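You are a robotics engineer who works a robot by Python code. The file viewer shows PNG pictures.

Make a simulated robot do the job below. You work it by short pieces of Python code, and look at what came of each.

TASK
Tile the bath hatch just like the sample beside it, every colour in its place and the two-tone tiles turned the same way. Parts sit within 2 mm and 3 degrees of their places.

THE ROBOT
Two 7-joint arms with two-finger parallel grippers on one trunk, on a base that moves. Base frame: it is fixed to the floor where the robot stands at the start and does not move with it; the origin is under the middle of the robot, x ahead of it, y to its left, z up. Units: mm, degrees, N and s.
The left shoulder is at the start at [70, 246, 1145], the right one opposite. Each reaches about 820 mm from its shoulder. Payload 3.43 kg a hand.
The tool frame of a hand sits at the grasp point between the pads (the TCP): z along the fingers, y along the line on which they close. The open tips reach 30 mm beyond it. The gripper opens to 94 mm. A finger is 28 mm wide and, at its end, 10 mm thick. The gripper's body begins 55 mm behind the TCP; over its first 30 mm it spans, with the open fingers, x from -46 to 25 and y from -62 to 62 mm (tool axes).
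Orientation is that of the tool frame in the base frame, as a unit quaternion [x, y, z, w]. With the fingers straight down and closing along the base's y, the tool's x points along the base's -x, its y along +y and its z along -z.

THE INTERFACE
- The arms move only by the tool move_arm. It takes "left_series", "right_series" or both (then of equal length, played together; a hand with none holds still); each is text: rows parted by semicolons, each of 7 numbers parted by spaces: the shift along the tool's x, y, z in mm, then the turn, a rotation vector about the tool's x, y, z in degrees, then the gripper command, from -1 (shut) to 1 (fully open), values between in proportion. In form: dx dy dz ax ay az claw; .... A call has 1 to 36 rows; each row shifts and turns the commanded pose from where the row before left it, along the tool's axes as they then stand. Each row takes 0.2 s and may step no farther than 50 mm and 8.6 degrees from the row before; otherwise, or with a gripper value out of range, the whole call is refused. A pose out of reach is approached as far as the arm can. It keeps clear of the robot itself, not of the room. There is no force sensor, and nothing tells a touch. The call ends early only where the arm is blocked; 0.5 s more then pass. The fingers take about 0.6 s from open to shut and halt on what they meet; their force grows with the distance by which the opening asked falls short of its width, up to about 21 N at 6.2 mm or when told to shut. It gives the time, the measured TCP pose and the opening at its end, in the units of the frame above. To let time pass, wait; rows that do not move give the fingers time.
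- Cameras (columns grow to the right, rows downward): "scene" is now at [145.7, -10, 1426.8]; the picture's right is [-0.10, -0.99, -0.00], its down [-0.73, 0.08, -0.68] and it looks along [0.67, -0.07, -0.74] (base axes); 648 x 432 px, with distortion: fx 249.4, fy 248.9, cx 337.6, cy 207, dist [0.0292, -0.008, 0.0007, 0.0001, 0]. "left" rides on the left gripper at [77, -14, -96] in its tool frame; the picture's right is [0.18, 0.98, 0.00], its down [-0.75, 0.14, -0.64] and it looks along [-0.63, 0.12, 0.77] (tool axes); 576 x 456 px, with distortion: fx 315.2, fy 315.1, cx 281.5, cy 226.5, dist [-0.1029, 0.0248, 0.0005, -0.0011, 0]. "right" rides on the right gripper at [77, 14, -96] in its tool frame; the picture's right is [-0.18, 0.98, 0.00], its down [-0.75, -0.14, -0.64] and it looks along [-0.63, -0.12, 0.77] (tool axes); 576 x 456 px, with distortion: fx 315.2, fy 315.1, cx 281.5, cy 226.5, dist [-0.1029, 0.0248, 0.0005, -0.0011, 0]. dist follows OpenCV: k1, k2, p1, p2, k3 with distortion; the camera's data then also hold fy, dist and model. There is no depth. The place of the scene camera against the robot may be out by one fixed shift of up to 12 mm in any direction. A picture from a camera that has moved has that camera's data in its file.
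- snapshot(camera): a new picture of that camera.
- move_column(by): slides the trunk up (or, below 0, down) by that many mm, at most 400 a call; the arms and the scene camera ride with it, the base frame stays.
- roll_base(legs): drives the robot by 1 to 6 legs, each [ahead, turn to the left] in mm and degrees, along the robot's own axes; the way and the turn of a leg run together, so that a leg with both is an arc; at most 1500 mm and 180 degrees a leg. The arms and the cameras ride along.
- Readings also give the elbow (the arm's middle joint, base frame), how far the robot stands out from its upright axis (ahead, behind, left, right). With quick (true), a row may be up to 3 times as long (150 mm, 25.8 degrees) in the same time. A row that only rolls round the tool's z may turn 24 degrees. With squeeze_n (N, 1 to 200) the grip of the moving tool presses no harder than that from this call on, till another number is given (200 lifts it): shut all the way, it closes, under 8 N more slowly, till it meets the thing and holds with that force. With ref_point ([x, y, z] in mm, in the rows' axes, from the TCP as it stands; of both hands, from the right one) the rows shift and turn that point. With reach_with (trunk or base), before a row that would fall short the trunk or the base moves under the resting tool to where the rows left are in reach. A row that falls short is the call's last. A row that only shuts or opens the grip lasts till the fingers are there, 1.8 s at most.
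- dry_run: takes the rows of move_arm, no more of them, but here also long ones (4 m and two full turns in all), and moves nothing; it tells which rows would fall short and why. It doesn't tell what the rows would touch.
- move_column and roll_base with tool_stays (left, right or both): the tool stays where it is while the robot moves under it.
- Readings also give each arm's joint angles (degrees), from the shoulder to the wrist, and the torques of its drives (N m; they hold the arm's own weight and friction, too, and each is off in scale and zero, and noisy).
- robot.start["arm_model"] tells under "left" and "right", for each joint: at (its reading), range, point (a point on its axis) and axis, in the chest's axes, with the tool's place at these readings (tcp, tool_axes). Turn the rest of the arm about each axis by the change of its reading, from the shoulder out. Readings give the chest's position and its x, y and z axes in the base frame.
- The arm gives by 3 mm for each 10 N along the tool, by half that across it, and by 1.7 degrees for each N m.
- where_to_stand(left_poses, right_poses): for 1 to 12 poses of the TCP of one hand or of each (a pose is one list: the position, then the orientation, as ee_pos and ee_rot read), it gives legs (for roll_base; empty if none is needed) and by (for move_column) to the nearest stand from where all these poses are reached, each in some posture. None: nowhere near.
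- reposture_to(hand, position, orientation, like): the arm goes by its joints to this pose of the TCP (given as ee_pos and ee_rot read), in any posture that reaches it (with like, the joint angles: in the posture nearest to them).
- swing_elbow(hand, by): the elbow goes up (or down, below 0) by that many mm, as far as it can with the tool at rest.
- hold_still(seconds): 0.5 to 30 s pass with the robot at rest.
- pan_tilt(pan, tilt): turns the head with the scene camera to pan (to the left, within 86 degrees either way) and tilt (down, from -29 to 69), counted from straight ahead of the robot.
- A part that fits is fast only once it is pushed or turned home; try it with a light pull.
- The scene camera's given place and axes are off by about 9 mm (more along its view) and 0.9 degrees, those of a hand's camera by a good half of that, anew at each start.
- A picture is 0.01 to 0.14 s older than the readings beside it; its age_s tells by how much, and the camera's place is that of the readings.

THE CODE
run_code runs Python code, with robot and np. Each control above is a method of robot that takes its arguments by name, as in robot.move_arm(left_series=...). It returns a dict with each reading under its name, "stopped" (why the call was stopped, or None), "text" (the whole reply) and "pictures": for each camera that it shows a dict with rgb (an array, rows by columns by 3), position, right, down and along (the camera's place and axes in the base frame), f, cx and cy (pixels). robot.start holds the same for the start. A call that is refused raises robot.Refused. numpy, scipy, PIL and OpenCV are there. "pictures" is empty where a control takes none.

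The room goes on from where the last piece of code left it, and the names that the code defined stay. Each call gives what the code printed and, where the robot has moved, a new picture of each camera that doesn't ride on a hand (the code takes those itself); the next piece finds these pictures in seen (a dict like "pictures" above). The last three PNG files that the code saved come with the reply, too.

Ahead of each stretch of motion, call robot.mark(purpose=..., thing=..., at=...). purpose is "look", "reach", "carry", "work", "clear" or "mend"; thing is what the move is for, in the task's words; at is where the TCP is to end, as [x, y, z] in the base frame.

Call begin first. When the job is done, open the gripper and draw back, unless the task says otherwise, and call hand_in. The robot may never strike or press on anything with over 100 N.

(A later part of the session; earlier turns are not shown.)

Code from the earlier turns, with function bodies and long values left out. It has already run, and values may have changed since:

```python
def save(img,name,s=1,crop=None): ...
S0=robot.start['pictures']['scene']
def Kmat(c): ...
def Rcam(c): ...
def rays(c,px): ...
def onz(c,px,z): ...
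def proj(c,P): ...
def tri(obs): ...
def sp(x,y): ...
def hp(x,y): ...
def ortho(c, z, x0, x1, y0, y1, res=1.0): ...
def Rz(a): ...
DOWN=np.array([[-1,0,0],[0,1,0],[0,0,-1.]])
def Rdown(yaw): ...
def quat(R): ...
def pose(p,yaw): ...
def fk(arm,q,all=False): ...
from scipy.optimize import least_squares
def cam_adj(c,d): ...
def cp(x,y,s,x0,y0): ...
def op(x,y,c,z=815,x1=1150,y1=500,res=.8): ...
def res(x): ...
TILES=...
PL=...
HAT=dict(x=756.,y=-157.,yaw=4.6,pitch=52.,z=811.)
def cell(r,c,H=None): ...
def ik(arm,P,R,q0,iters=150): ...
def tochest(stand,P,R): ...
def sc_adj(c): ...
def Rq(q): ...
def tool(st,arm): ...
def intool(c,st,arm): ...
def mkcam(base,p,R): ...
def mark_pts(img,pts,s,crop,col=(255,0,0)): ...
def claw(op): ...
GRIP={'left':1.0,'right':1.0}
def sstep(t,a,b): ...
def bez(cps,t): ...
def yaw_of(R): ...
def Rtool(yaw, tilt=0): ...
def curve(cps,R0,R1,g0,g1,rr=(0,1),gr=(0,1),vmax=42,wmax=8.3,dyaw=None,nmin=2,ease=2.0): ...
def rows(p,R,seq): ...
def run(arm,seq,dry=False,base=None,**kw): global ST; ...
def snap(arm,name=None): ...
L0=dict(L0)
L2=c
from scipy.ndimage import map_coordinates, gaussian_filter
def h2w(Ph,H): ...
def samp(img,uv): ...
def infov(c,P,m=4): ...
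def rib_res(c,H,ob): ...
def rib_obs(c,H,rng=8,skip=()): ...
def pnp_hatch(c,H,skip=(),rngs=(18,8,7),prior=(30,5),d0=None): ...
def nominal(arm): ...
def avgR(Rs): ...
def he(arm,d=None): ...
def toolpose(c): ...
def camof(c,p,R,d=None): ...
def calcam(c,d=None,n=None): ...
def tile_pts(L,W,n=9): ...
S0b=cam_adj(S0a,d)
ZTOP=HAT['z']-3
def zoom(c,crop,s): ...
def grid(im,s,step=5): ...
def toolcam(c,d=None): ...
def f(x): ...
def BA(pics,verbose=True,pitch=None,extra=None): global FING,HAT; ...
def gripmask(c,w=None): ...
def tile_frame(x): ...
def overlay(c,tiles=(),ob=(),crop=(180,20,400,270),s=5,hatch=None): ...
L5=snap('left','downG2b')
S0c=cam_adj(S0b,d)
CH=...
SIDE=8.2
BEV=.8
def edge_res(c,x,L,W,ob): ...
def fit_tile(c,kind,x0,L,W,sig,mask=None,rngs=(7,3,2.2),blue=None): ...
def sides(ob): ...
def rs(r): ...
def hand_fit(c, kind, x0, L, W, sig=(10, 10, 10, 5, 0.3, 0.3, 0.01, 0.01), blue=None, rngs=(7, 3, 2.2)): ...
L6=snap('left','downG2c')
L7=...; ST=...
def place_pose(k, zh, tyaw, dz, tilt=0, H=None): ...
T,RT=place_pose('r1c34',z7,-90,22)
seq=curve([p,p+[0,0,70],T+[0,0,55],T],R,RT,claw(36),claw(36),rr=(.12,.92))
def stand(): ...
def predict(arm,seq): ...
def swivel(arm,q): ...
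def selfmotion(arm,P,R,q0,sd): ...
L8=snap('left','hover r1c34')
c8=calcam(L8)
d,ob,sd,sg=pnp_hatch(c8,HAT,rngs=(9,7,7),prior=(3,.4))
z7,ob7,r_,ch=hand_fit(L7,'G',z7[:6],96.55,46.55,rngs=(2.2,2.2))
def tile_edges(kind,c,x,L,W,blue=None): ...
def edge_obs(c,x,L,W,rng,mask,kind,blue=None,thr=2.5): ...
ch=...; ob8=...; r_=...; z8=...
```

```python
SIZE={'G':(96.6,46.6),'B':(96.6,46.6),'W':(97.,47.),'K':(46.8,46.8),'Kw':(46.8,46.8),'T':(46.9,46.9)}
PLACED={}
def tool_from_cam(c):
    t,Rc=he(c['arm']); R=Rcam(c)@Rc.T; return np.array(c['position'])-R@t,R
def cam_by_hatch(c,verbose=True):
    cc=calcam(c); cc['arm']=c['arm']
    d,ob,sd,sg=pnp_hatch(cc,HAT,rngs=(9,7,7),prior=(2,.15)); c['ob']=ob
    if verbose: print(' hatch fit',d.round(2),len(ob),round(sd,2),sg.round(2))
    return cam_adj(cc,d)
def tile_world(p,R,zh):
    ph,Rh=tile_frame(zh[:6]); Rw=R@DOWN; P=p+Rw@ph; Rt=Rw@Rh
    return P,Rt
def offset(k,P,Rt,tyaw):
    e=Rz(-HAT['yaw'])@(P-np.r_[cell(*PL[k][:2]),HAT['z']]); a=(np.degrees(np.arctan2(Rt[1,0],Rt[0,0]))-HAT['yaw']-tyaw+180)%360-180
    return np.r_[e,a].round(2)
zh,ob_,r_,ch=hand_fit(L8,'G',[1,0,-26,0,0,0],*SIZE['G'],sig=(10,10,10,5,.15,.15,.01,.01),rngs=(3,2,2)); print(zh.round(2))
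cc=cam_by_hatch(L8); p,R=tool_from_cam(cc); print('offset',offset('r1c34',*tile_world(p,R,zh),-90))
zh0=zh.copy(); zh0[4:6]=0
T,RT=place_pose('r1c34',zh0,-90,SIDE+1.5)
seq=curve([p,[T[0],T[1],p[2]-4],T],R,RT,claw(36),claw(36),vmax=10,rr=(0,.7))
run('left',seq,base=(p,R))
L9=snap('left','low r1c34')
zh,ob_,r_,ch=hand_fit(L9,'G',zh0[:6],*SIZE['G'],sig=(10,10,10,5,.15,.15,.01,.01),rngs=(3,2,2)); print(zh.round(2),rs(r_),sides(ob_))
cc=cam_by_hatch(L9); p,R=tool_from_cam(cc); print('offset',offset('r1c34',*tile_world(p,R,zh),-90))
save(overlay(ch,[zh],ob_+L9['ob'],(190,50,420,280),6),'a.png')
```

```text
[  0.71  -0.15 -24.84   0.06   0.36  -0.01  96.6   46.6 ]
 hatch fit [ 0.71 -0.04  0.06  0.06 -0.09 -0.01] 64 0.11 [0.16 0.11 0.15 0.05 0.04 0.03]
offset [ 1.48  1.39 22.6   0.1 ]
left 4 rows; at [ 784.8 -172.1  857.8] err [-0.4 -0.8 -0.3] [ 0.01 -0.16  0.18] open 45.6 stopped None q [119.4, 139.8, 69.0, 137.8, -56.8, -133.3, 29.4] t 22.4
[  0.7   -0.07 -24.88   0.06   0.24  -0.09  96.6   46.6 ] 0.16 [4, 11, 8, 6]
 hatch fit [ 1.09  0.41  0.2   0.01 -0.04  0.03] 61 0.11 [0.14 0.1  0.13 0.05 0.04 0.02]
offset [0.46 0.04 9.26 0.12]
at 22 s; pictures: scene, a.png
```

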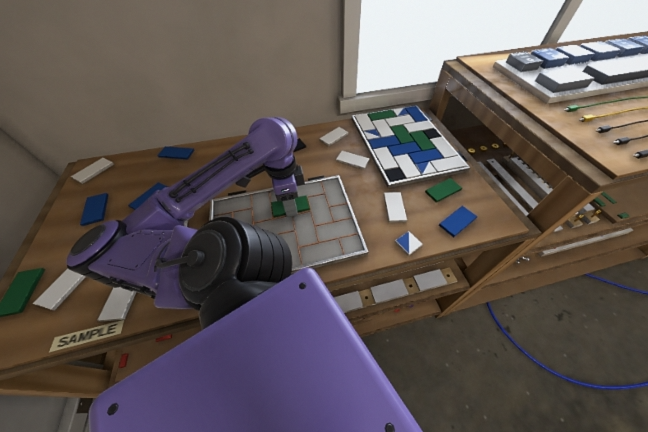

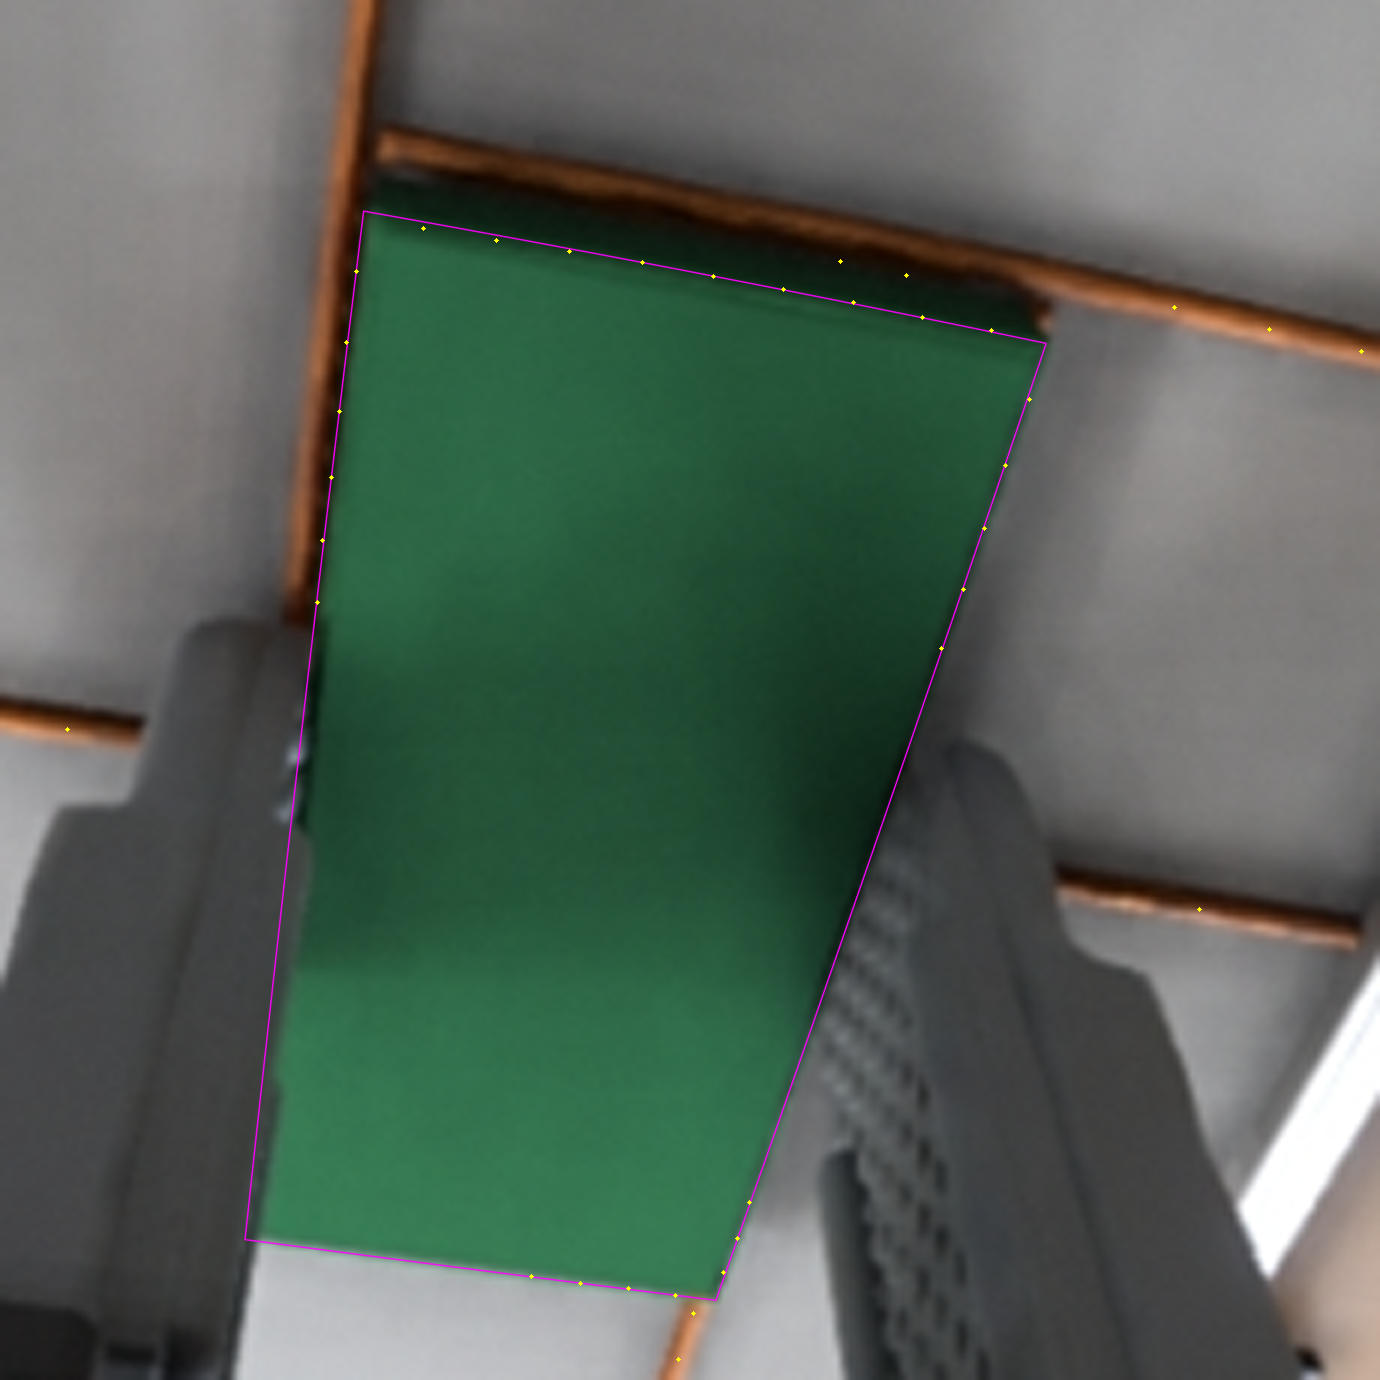

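```python
zh0=zh.copy(); zh0[4:6]=0
T,RT=place_pose('r1c34',zh0,-90,9.26-3.0)
seq=[((p+T)/2*[0,0,1]+T*[1,1,0],RT,claw(36)),(T,RT,claw(36))]
run('left',seq,base=(p,R))
L10=snap('left','set r1c34')
zh1,ob_,r_,ch=hand_fit(L10,'G',zh0[:6],*SIZE['G'],sig=(10,10,10,5,.15,.15,.01,.01),rngs=(3,2,2)); print(zh1.round(2),rs(r_),sides(ob_))
cc=cam_by_hatch(L10); p,R=tool_from_cam(cc); print('offset',offset('r1c34',*tile_world(p,R,zh1),-90))
robot.mark(purpose='clear',thing='green tile',at=T.tolist())
ST=robot.move_arm(left_series='0 0 0 0 0 0 %.3f'%claw(56)); GRIP['left']=claw(56); print(ST['left_opening'],ST['clock'])
L11=snap('left','released r1c34')
zh2,ob_,r_,ch=hand_fit(L11,'G',zh0[:6],*SIZE['G'],sig=(10,10,10,5,.15,.15,.01,.01),rngs=(3,2,2)); print(zh2.round(2),rs(r_),sides(ob_))
cc=cam_by_hatch(L11); p,R=tool_from_cam(cc); print('offset',offset('r1c34',*tile_world(p,R,zh2),-90))
zh3,ob3,r_,ch=hand_fit(L11,'G',zh2[:6],*SIZE['G'],sig=(10,10,10,5,3,3,.01,.01),rngs=(2,2)); print(zh3.round(2),rs(r_),sides(ob3))
save(overlay(ch,[zh2],ob_+L11['ob'],(190,50,420,280),6),'a.png')
```

```text
left 2 rows; at [ 783.2 -172.3  856.9] err [-1.9 -1.   2.2] [ 0.    0.   -0.23] open 45.6 stopped None q [118.5, 139.5, 69.1, 137.6, -57.4, -132.0, 28.2] t 23.3
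[  0.74  -0.12 -24.99  -0.06   0.2   -0.05  96.6   46.6 ] 0.16 [4, 9, 8, 6]
 hatch fit [ 1.3   0.8  -0.49  0.06 -0.    0.05] 63 0.12 [0.13 0.09 0.12 0.05 0.04 0.02]
offset [ 0.09  0.24  7.94 -0.41]
55.8 23.8
[  1.39   0.69 -26.26   0.02  -0.1   -0.11  96.6   46.6 ] 0.23 [9, 9, 13, 14]
 hatch fit [ 0.38  0.64 -0.55 -0.03  0.01  0.08] 55 0.11 [0.15 0.1  0.13 0.05 0.04 0.03]
offset [ 0.01  0.08  6.79 -0.33]
[  1.5    0.72 -26.39  -0.03  -0.17  -0.3   96.6   46.6 ] 0.31 [6, 12, 13, 15]
at 24 s; pictures: scene, a.png
```

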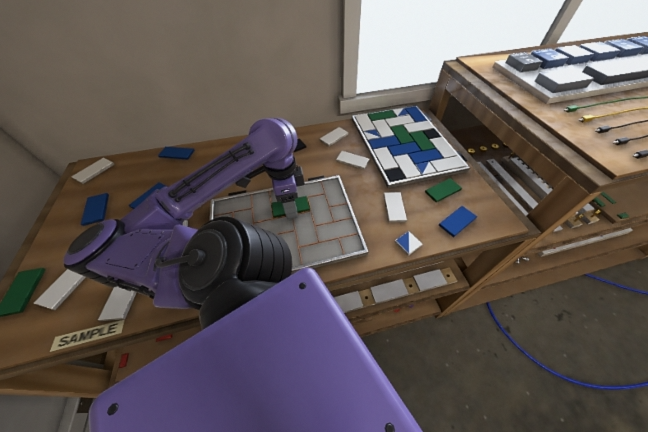

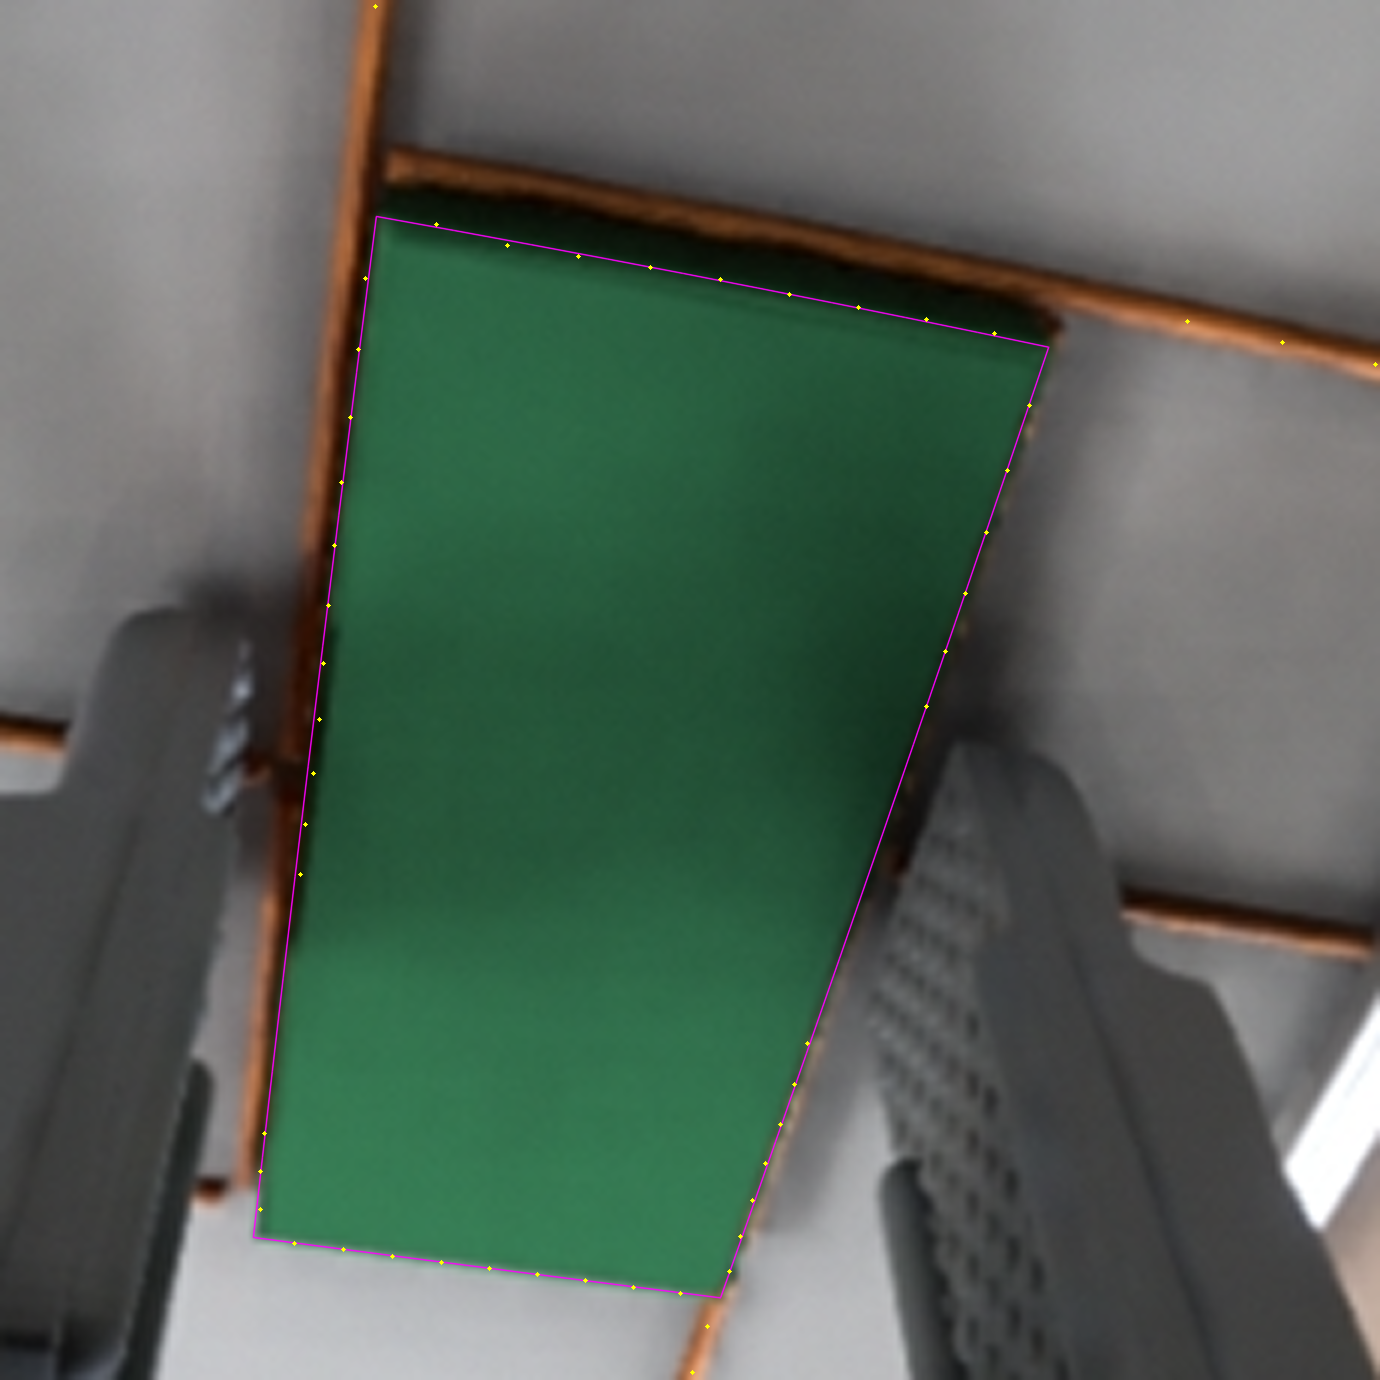

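```python
PLACED['r1c34']=('G',-90,None)
x_=np.array([1.1,.1,-26,0,0,0])
for c in (L6,L7,L8,L9,L10,L11):
    t,Rc=he('left'); ch=mkcam(c,DOWN@t,DOWN@Rc)
    ob_=edge_obs(ch,x_,96.6,46.6,2.2,gripmask(c),'G'); r_=edge_res(ch,x_,96.6,46.6,ob_)
    g=lambda f:round(float(np.median([r for r,b in zip(r_,ob_) if f(b)] or [9])),2)
    print(c['name'],'far',g(lambda b:b[1][0]==1),'near top',g(lambda b:b[1][0]==-1 and b[3][2]==0),'near bot',g(lambda b:b[1][0]==-1 and b[3][2]<0),
      'R near',g(lambda b:b[1][1]==1 and b[0][0]<0),'R far',g(lambda b:b[1][1]==1 and b[0][0]>0),'L near',g(lambda b:b[1][1]==-1 and b[0][0]<0),'L far',g(lambda b:b[1][1]==-1 and b[0][0]>0))
BA([L0,L2,L8,L9,L10,L11])
S4=robot.snapshot(camera='scene')['pictures']['scene']
d,ob,sd,sg=pnp_hatch(sc_adj(S4),HAT,rngs=(20,14,14),prior=(10,1)); S4b=cam_adj(sc_adj(S4),d); print(d.round(2),len(ob),sd)
d,ob,sd,sg=pnp_hatch(S0c,HAT,rngs=(20,14,14),prior=(10,1)); S0c=cam_adj(S0c,d)
save(ortho(S4b,818.5,900,1200,-480,100,.4),'o4.png')
save(ortho(calcam(L5),818.5,900,1200,-480,100,.4),'o5.png')
```

```text
downG2c far 0.24 near top -1.76 near bot -1.1 R near 1.08 R far 1.03 L near -1.04 L far -0.88
gripG2 far -0.52 near top -0.77 near bot -0.23 R near -0.38 R far -0.18 L near 0.21 L far 9.0
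hover r1c34 far -0.54 near top 0.36 near bot -0.3 R near -0.37 R far -0.08 L near -0.91 L far 9.0
low r1c34 far -0.59 near top -0.02 near bot 9.0 R near -0.5 R far -0.17 L near -0.64 L far 9.0
set r1c34 far -0.65 near top -0.18 near bot 9.0 R near -0.51 R far 0.06 L near -0.58 L far 9.0
released r1c34 far -0.19 near top 0.39 near bot 4.45 R near -1.1 R far -0.6 L near 1.29 L far 9.0
{'x': 732.77, 'y': -150.56, 'z': 824.48, 'yaw': 4.02, 'pitch': 49.98} [0.35 0.39 0.74 0.08 0.09]
HE [ 8.   -3.18 -7.14 -0.02 -0.29  0.03  0.    0.   -0.   -0.    0.    0.   13.68  0.72] +- [0.4  0.21 0.63 0.05 0.06 0.06 6.   6.   6.   0.35 0.35 0.35 0.09 0.2 ]
None [ 0.22 -0.18 -0.04  0.07  0.02  0.08]
overhatch [-0.95 -0.07  0.   -0.12 -0.02  0.05]
hover r1c34 [-0.14 -0.38  0.24  0.02  0.06 -0.02]
low r1c34 [ 0.39 -0.03  0.41 -0.01  0.02 -0.03]
set r1c34 [ 0.66  0.49 -0.34  0.05 -0.02 -0.02]
released r1c34 [-0.18  0.17 -0.27 -0.02 -0.05 -0.03]
[-2.28  2.05  0.78 -0.02  0.16  0.08] 58 0.08150625340858093
at 24 s; pictures: o4.png, o5.png
```

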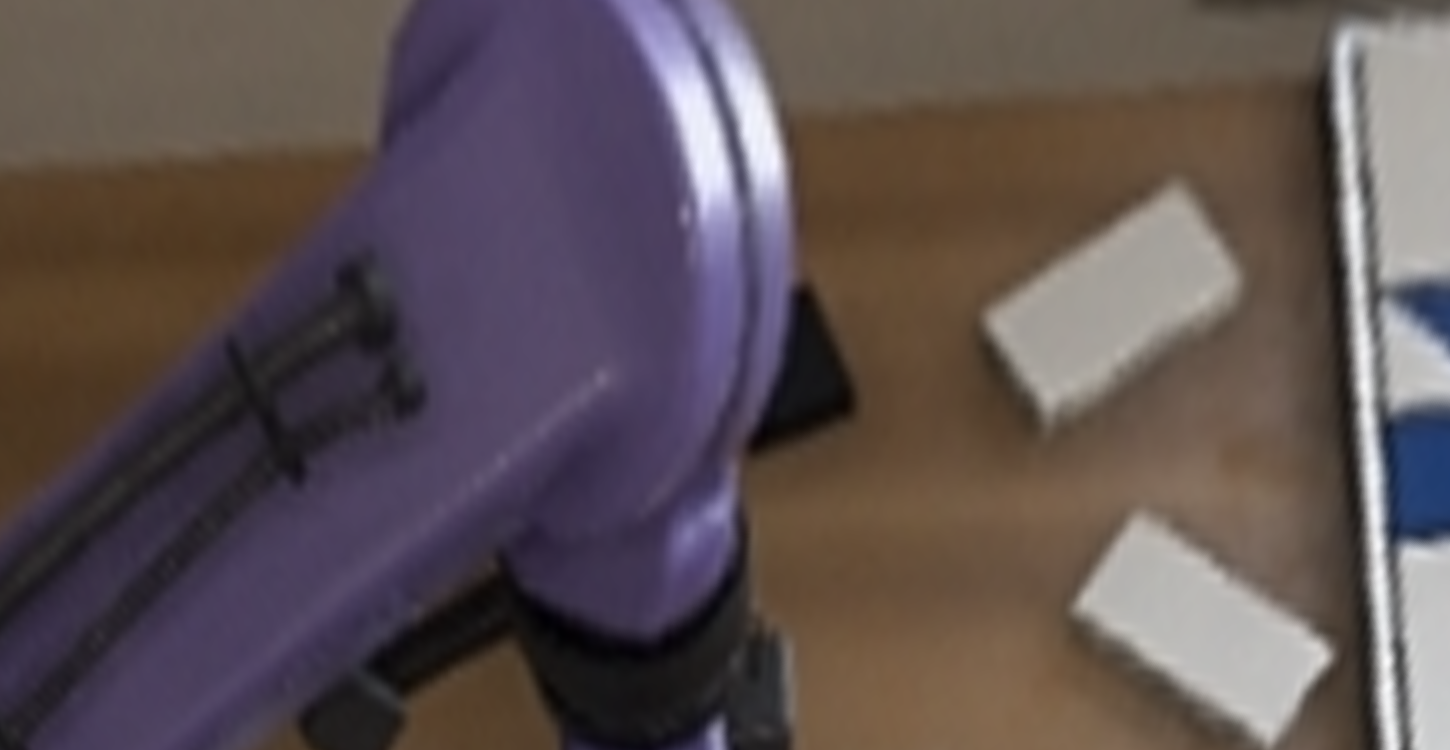

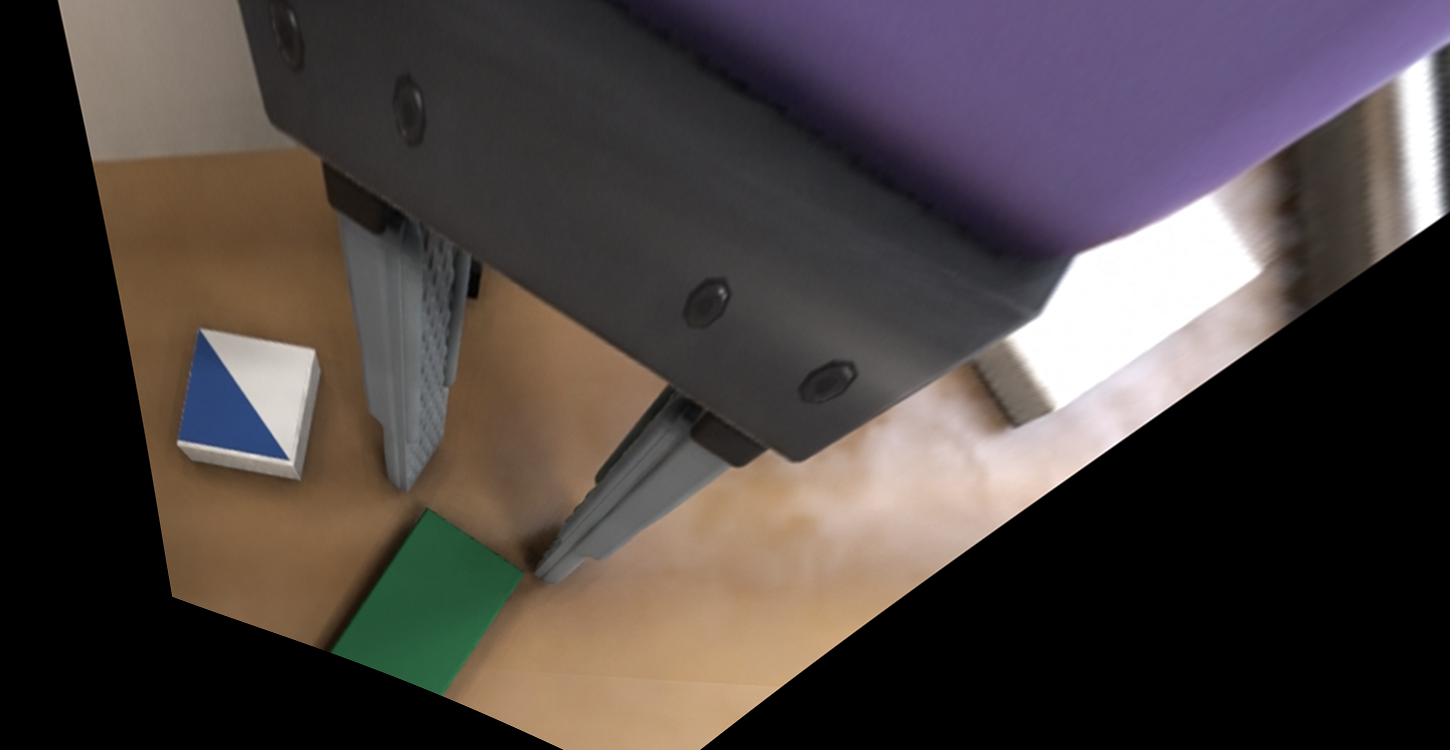

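```python
save(np.hstack([zoom(S0,(385,95,425,135),16),zoom(S4,(325,85,365,125),16)]),'a.png')
save(np.hstack([zoom(S0,(80,0,220,180),5),zoom(S4,(0,60,140,240),5)]),'b.png')
c0=calcam(L0,None,L0['n']); c2=calcam(L2,None,L2['n'])
cor=[(c2,(1,-1),cp(310,768,8,180,130)),(c0,(-1,1),cp(1097,190,7,60,45)),(c0,(1,1),cp(155,686,8,200,160))]
f=lambda x:np.concatenate([proj(c,h2w(np.array([[s_[0]*(125+x[0]),s_[1]*(175+x[0]),x[1]]]),HAT))[0]-uv for c,s_,uv in cor])
s_=least_squares(f,[5,3]); print('rim w,h',s_.x.round(2),s_.fun.round(2))
# profile across the far rim in the hover picture, projected on the rib plane
c8=calcam(L8,None,L8['n']); camh=Rz(-HAT['yaw'])@(c8['position']-[HAT['x'],HAT['y'],HAT['z']]); print(camh)
xs=np.arange(116,140,.5)
for y in (20,-30):
    v=np.mean([samp(L8['rgb'],proj(c8,h2w(np.c_[xs,np.full(len(xs),y+e)],HAT))) for e in (-2,0,2)],0).mean(1); print(y,dict(zip(xs.tolist(),v.round().astype(int).tolist())))
c9=c2; camh=Rz(-HAT['yaw'])@(c9['position']-[HAT['x'],HAT['y'],HAT['z']]); print(camh)
ys=np.arange(-168,-190,-.5)
v=np.mean([samp(L2['rgb'],proj(c9,h2w(np.c_[np.full(len(ys),0+e),ys],HAT))) for e in (-2,0,2)],0).mean(1); print(dict(zip(ys.tolist(),v.round().astype(int).tolist())))
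```

```text
rim w,h [6.77 2.71] [ 0.08 -0.06  0.36  0.24 -0.09  0.1 ]
[ 34.05637099  61.15072939 150.42921576]
20 {116.0: 103, 116.5: 101, 117.0: 98, 117.5: 95, 118.0: 93, 118.5: 91, 119.0: 87, 119.5: 83, 120.0: 78, 120.5: 73, 121.0: 66, 121.5: 61, 122.0: 56, 122.5: 51, 123.0: 50, 123.5: 51, 124.0: 53, 124.5: 56, 125.0: 59, 125.5: 67, 126.0: 93, 126.5: 131, 127.0: 158, 127.5: 165, 128.0: 163, 128.5: 163, 129.0: 176, 129.5: 187, 130.0: 187, 130.5: 187, 131.0: 187, 131.5: 189, 132.0: 192, 132.5: 194, 133.0: 186, 133.5: 160, 134.0: 125, 134.5: 96, 135.0: 84, 135.5: 82, 136.0: 83, 136.5: 84, 137.0: 84, 137.5: 86, 138.0: 87, 138.5: 88, 139.0: 89, 139.5: 90}
-30 {116.0: 134, 116.5: 133, 117.0: 132, 117.5: 130, 118.0: 128, 118.5: 125, 119.0: 122, 119.5: 118, 120.0: 113, 120.5: 108, 121.0: 103, 121.5: 99, 122.0: 96, 122.5: 93, 123.0: 89, 123.5: 86, 124.0: 85, 124.5: 86, 125.0: 91, 125.5: 113, 126.0: 159, 126.5: 212, 127.0: 245, 127.5: 250, 128.0: 240, 128.5: 233, 129.0: 241, 129.5: 251, 130.0: 254, 130.5: 254, 131.0: 254, 131.5: 254, 132.0: 254, 132.5: 253, 133.0: 239, 133.5: 204, 134.0: 160, 134.5: 129, 135.0: 119, 135.5: 119, 136.0: 119, 136.5: 119, 137.0: 119, 137.5: 119, 138.0: 120, 138.5: 122, 139.0: 124, 139.5: 126}
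[-64.64518309 -82.77824612 252.84794553]
{-168.0: 168, -168.5: 162, -169.0: 154, -169.5: 145, -170.0: 136, -170.5: 130, -171.0: 125, -171.5: 119, -172.0: 113, -172.5: 106, -173.0: 97, -173.5: 91, -174.0: 89, -174.5: 100, -175.0: 115, -175.5: 128, -176.0: 146, -176.5: 172, -177.0: 214, -177.5: 250, -178.0: 254, -178.5: 255, -179.0: 255, -179.5: 255, -180.0: 255, -180.5: 255, -181.0: 255, -181.5: 255, -182.0: 252, -182.5: 241, -183.0: 202, -183.5: 168, -184.0: 156, -184.5: 153, -185.0: 155, -185.5: 157, -186.0: 158, -186.5: 158, -187.0: 159, -187.5: 160, -188.0: 162, -188.5: 164, -189.0: 165, -189.5: 167}
at 24 s; pictures: a.png, b.png
```

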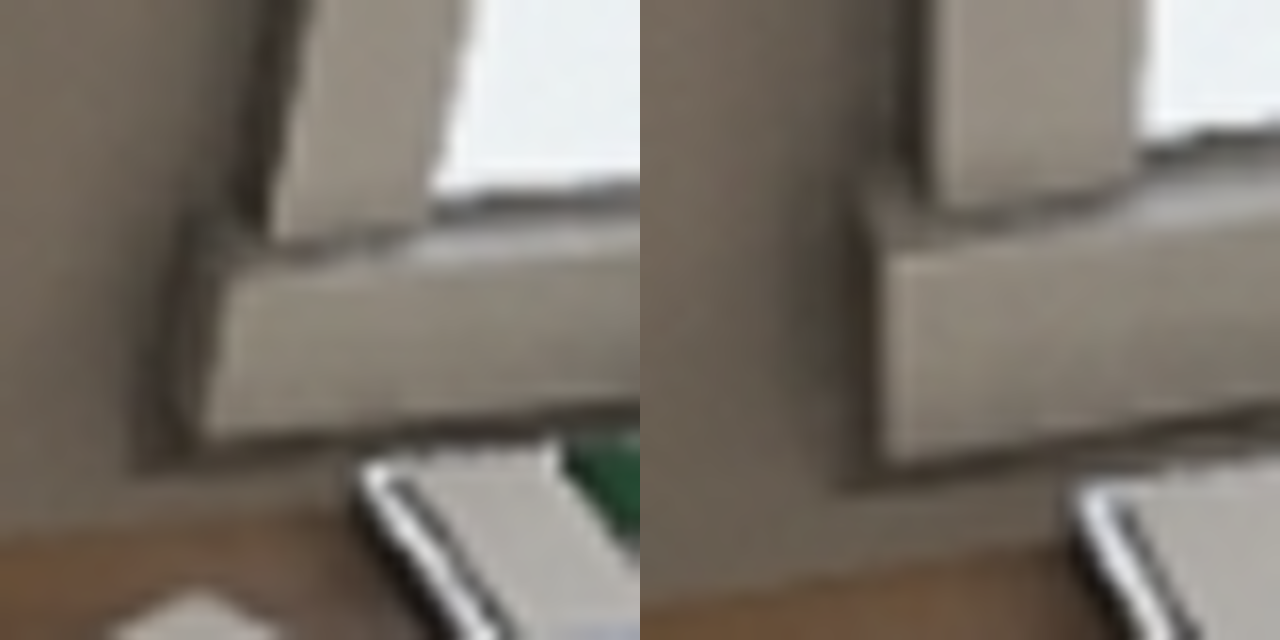

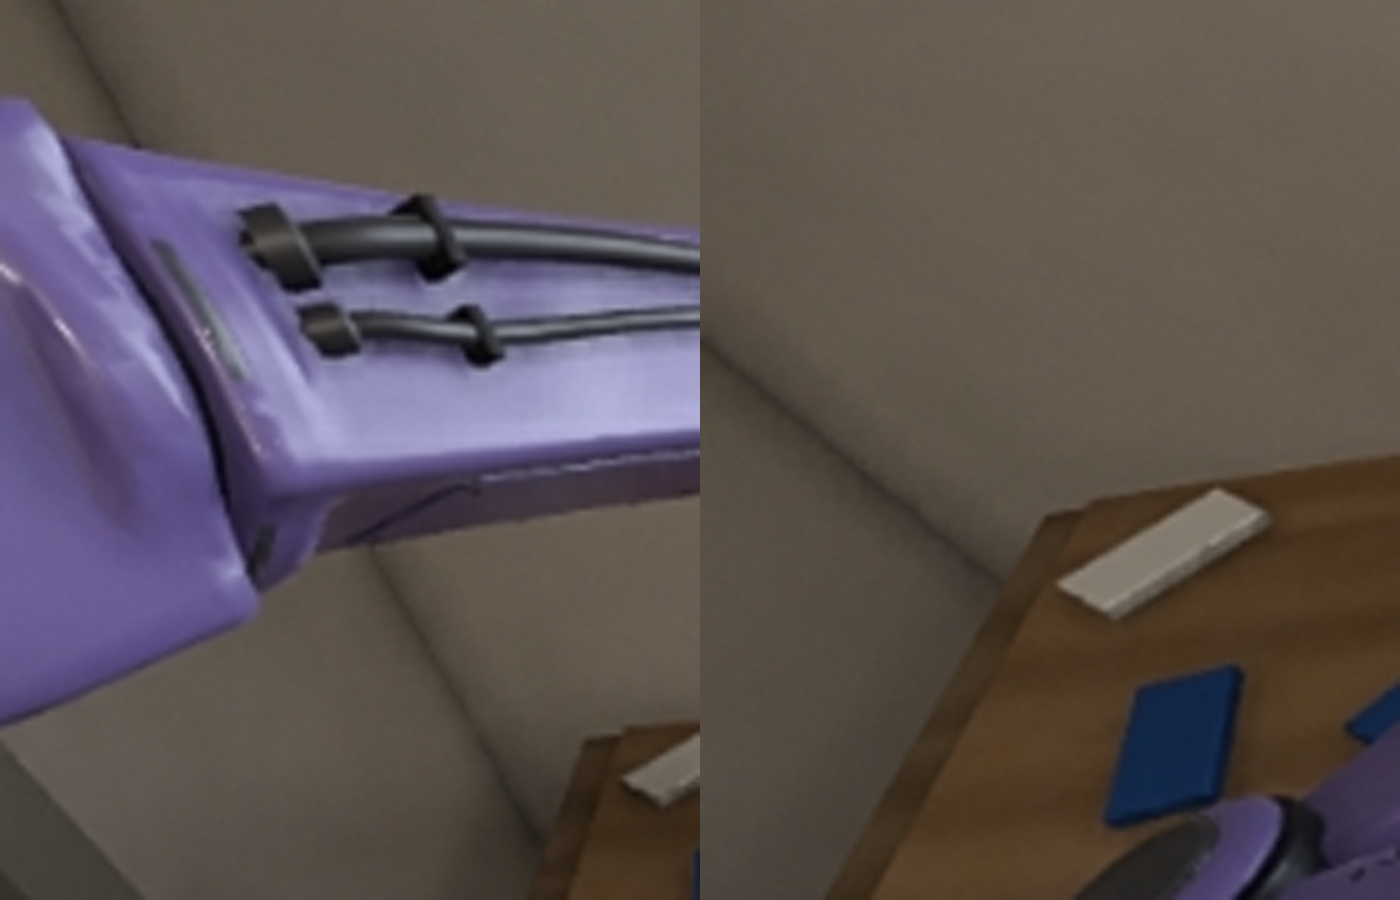

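```python
print(tri([(S0c,cp(205,438,16,385,95)),(S4b,cp(888-640,462,16,325,85))]))
print(tri([(S0c,cp(232,285,16,385,95)),(S4b,cp(885-640,255,16,325,85))]))
print(tri([(S0c,cp(432,195,16,385,95)),(S4b,cp(1142-640,140,16,325,85))]))
a=rays(S0c,[cp(55,0,5,80,0),cp(540,845,5,80,0)]); b=rays(S4b,[cp(5,340,5,0,60),cp(300,585,5,0,60)])
print(np.degrees(np.arctan2(a[:,1],a[:,0])),np.degrees(np.arctan2(b[:,1],b[:,0])))
da=a[:,:2].mean(0); db=b[:,:2].mean(0); t=np.linalg.solve(np.c_[da,-db],S4b['position'][:2]-S0c['position'][:2]); print('corner',S0c['position'][:2]+da*t[0])
ZT=819.5
for k,(x,y,a_) in list(TILES.items()):
    P=onz(S0c,proj(S0b,[[x,y,ZTOP]]),ZT)[0]; TILES[k]=(P[0],P[1],a_); print(k,P.round(1),a_)
```

```text
(array([1194.28754951, -389.63977966,  827.76591743]), [np.float64(0.09335055870238221), np.float64(0.09335055870238071)])
(array([1199.65009999, -390.24809378,  873.82014161]), [np.float64(1.6449756839661485), np.float64(1.6449756839663159)])
(array([1228.30866434, -455.9406982 ,  880.80357834]), [np.float64(0.10893322371593202), np.float64(0.10893322371614544)])
[31.4795077  31.58032484] [45.95637918 46.07916757]
corner [1176.78972576  631.67527239]
W1 [1048.9  402.8  819.5] -38.4
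B1 [886.1 341.  819.5] 10.6
B2 [903.3 203.1 819.5] -37.4
W2 [885.2 105.7 819.5] 8.6
W3 [750.4 115.8 819.5] 4.6
G1 [674.6 408.3 819.5] -0.4
W4 [672.3 320.6 819.5] -27.4
W5 [622.7 193.8 819.5] -7.4
T1 [602.6  69.9 819.5] 34.6
T2 [1037.4    0.2  819.5] -7.4
K1 [1111.   -71.8  819.5] -7.4
G2 [1004.5  -98.1  819.5] -33.4
K2 [1054.3 -210.2  819.5] 21.6
W6 [1080.3 -343.9  819.5] -57.4
W7 [ 949.3 -380.9  819.5] 52.6
W8 [ 739.6 -451.9  819.5] -10.4
T3 [ 624.6 -446.7  819.5] 31.6
G3 [ 770.5 -605.   819.5] -70.4
B3 [ 664.4 -594.9  819.5] -62.4
B4 [1085.4  176.2  819.5] 76.6
at 24 s; pictures: none, as the robot has not moved
```

```python
ZT=819.2; OPEN=60; SHUT=36
def pick_pose(x,y,z,yaw,zh=-25.6,off=0):
    # off: grip point ahead of the tile's centre along yaw
    return np.array([x,y,z-zh])+Rz(yaw)@[off,0,0]
def go_hover(arm,key,yaw,off=0,dyaw=None,up=60,down=45,h=24,thing=None,dry=False,via=None):
    x,y,_=TILES[key]; G=pick_pose(x,y,ZT,yaw,off=off); T=G+[0,0,h]
    p,R=tool(ST,arm)
    cps=[p,p+[0,0,up*.6],p+[0,0,up]]+([np.array(via)] if via is not None else [])+[T+[0,0,down],T]
    seq=curve(cps,R,Rtool(yaw),GRIP[arm],claw(OPEN+4),rr=(.2,.95),gr=(.3,.8),dyaw=dyaw)
    t=run(arm,seq,dry=True)
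    if dry or 'every row is in reach' not in t: print(len(seq),t); return None
    robot.mark(purpose='reach',thing=thing or key,at=G.round(1).tolist())
    r=run(arm,seq); print(' elbow',r[arm+'_elbow'])
    return snap(arm,'hover '+key)
def see_tile(c,key,kind,yaw,blue=None,rngs=(9,4,2.2),show=True):
    cc=calcam(c); x,y,_=TILES[key]; L,W=SIZE[kind]
    z,ob,r_=fit_tile(cc,kind,[x,y,ZT,yaw,0,0],L,W,[30,30,.12,10,.01,.01,.04,.04],gripmask(c),rngs,blue)
    z2,ob2,r2=fit_tile(cc,kind,z[:6],L,W,[30,30,10,10,.01,.01,.01,.01],gripmask(c),(2.2,),blue)
    print(' tile',z.round(2),rs(r_),sides(ob),'z by size',z2[2].round(2))
    if show: save(overlay(cc,[z],ob,(170,10,420,270),4),'hover.png')
    return z,ob,r_
c=go_hover('left','K1',-7.4,thing='black tile by the wall')
if c: zk,ob,r_=see_tile(c,'K1','Kw',-7.4)
```

```text
left 14 rows; at [1111.9  -71.8  866.1] err [ 0.9 -0.  -2.7] [0.01 0.23 0.18] open 64.2 stopped None q [108.3, 92.0, 69.0, 38.2, -54.3, -106.7, 39.1] t 27.2
 elbow [778.1, -27.4, 1068.7]
 tile [1115.5   -72.7   818.7    -8.68    0.     -0.     46.72   46.7 ] 1.5 [9, 9, 9, 9] z by size 814.4
at 27 s; pictures: scene, hover.png
```

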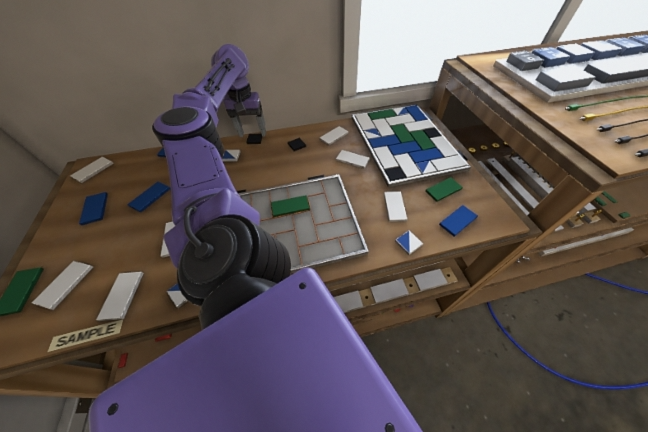

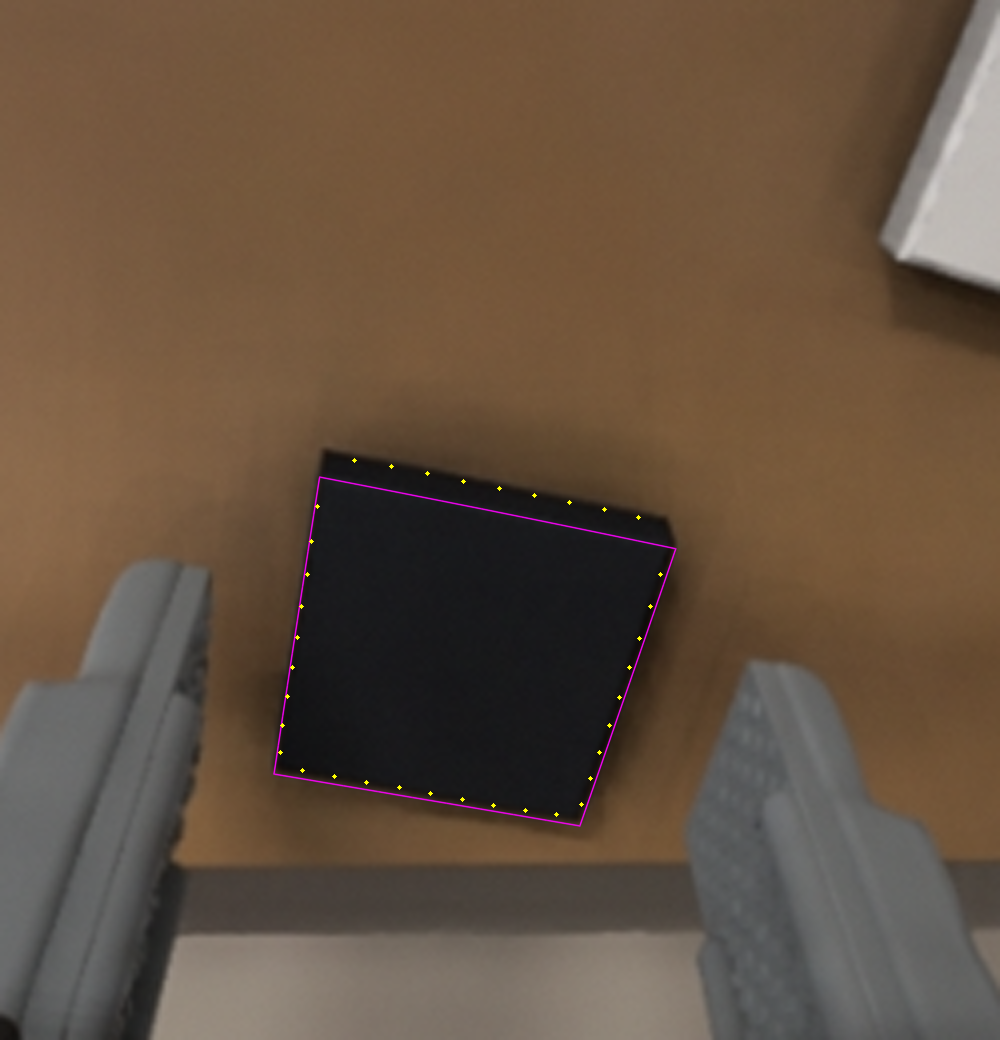

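```python
HELD={}
def grasp(arm,c,z,kind,off=0,zh=-25.6,blue=None):
    p,R=toolpose(c); T=pick_pose(z[0],z[1],z[2],z[3],zh,off); L,W=SIZE[kind]
    seq=curve([p,[T[0],T[1],p[2]-5],T+[0,0,10],T],R,Rtool(z[3]),GRIP[arm],claw(OPEN),vmax=16,rr=(0,.7))
    t=run(arm,seq,dry=True,base=(p,R))
    if 'every row is in reach' not in t: print(t); return False
    run(arm,seq,base=(p,R))
    c1=snap(arm,'down'); z1,ob,r_,ch=hand_fit(c1,kind,[-off,0,zh,0,0,0],L,W,sig=(10,10,3,5,.15,.15,.01,.01),blue=blue,rngs=(5,3,2)); print(' open',z1.round(2),rs(r_),sides(ob))
    save(overlay(ch,[z1],ob,(170,10,420,280),4),'grip.png')
    HELD[arm]=dict(kind=kind,open=z1,blue=blue)
    if not(abs(z1[0]+off)<3 and abs(z1[1])<3 and abs(z1[2]-zh)<1.3 and min(sides(ob))>2 and rs(r_)<.6): print('NOT CLOSING'); return False
    return close(arm)
def close(arm):
    global ST
    h=HELD[arm]; kind=h['kind']; L,W=SIZE[kind]; z1=h['open'].copy(); z1[1]=0; z1[3]=0
    ST=robot.move_arm(**{arm+'_series':'0 0 0 0 0 0 %.3f'%claw(SHUT)}); GRIP[arm]=claw(SHUT)
    c2=snap(arm,'shut'); z2,ob,r_,ch=hand_fit(c2,kind,z1[:6],L,W,sig=(10,10,.15,5,.1,.1,.03,.03),blue=h['blue'],rngs=(3,2,2))
    print(' shut',z2.round(2),rs(r_),sides(ob),'opening',ST[arm+'_opening'],'z read',ST[arm+'_ee_pos'][2])
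    save(overlay(ch,[z2],ob,(170,10,420,280),4),'grip.png')
    h['z']=z2; h['pic']=c2
    return 44<ST[arm+'_opening']<48
zk,ob,r_=see_tile(c,'K1','K',-8.7)
ok=grasp('left',c,zk,'K'); print(ok)
```

```text
tile [1114.74  -72.77  819.11   -8.69    0.     -0.     46.77   46.8 ] 0.12 [9, 9, 9, 9] z by size 818.88
left 4 rows; at [1116.1  -72.2  843.9] err [ 1.4  0.6 -0.8] [ 0.13  0.22 -0.14] open 59.9 stopped None q [104.1, 89.2, 63.8, 34.0, -48.7, -100.7, 32.6] t 28.5
 open [ -0.98  -0.45 -24.78   0.22   0.12  -0.02  46.8   46.8 ] 0.11 [9, 9, 9, 7]
 shut [ -0.48   0.29 -24.75  -0.33   0.14  -0.01  46.8   46.8 ] 0.06 [8, 9, 1, 1] opening 45.7 z read 844.9
True
at 29 s; pictures: scene, hover.png, grip.png
```

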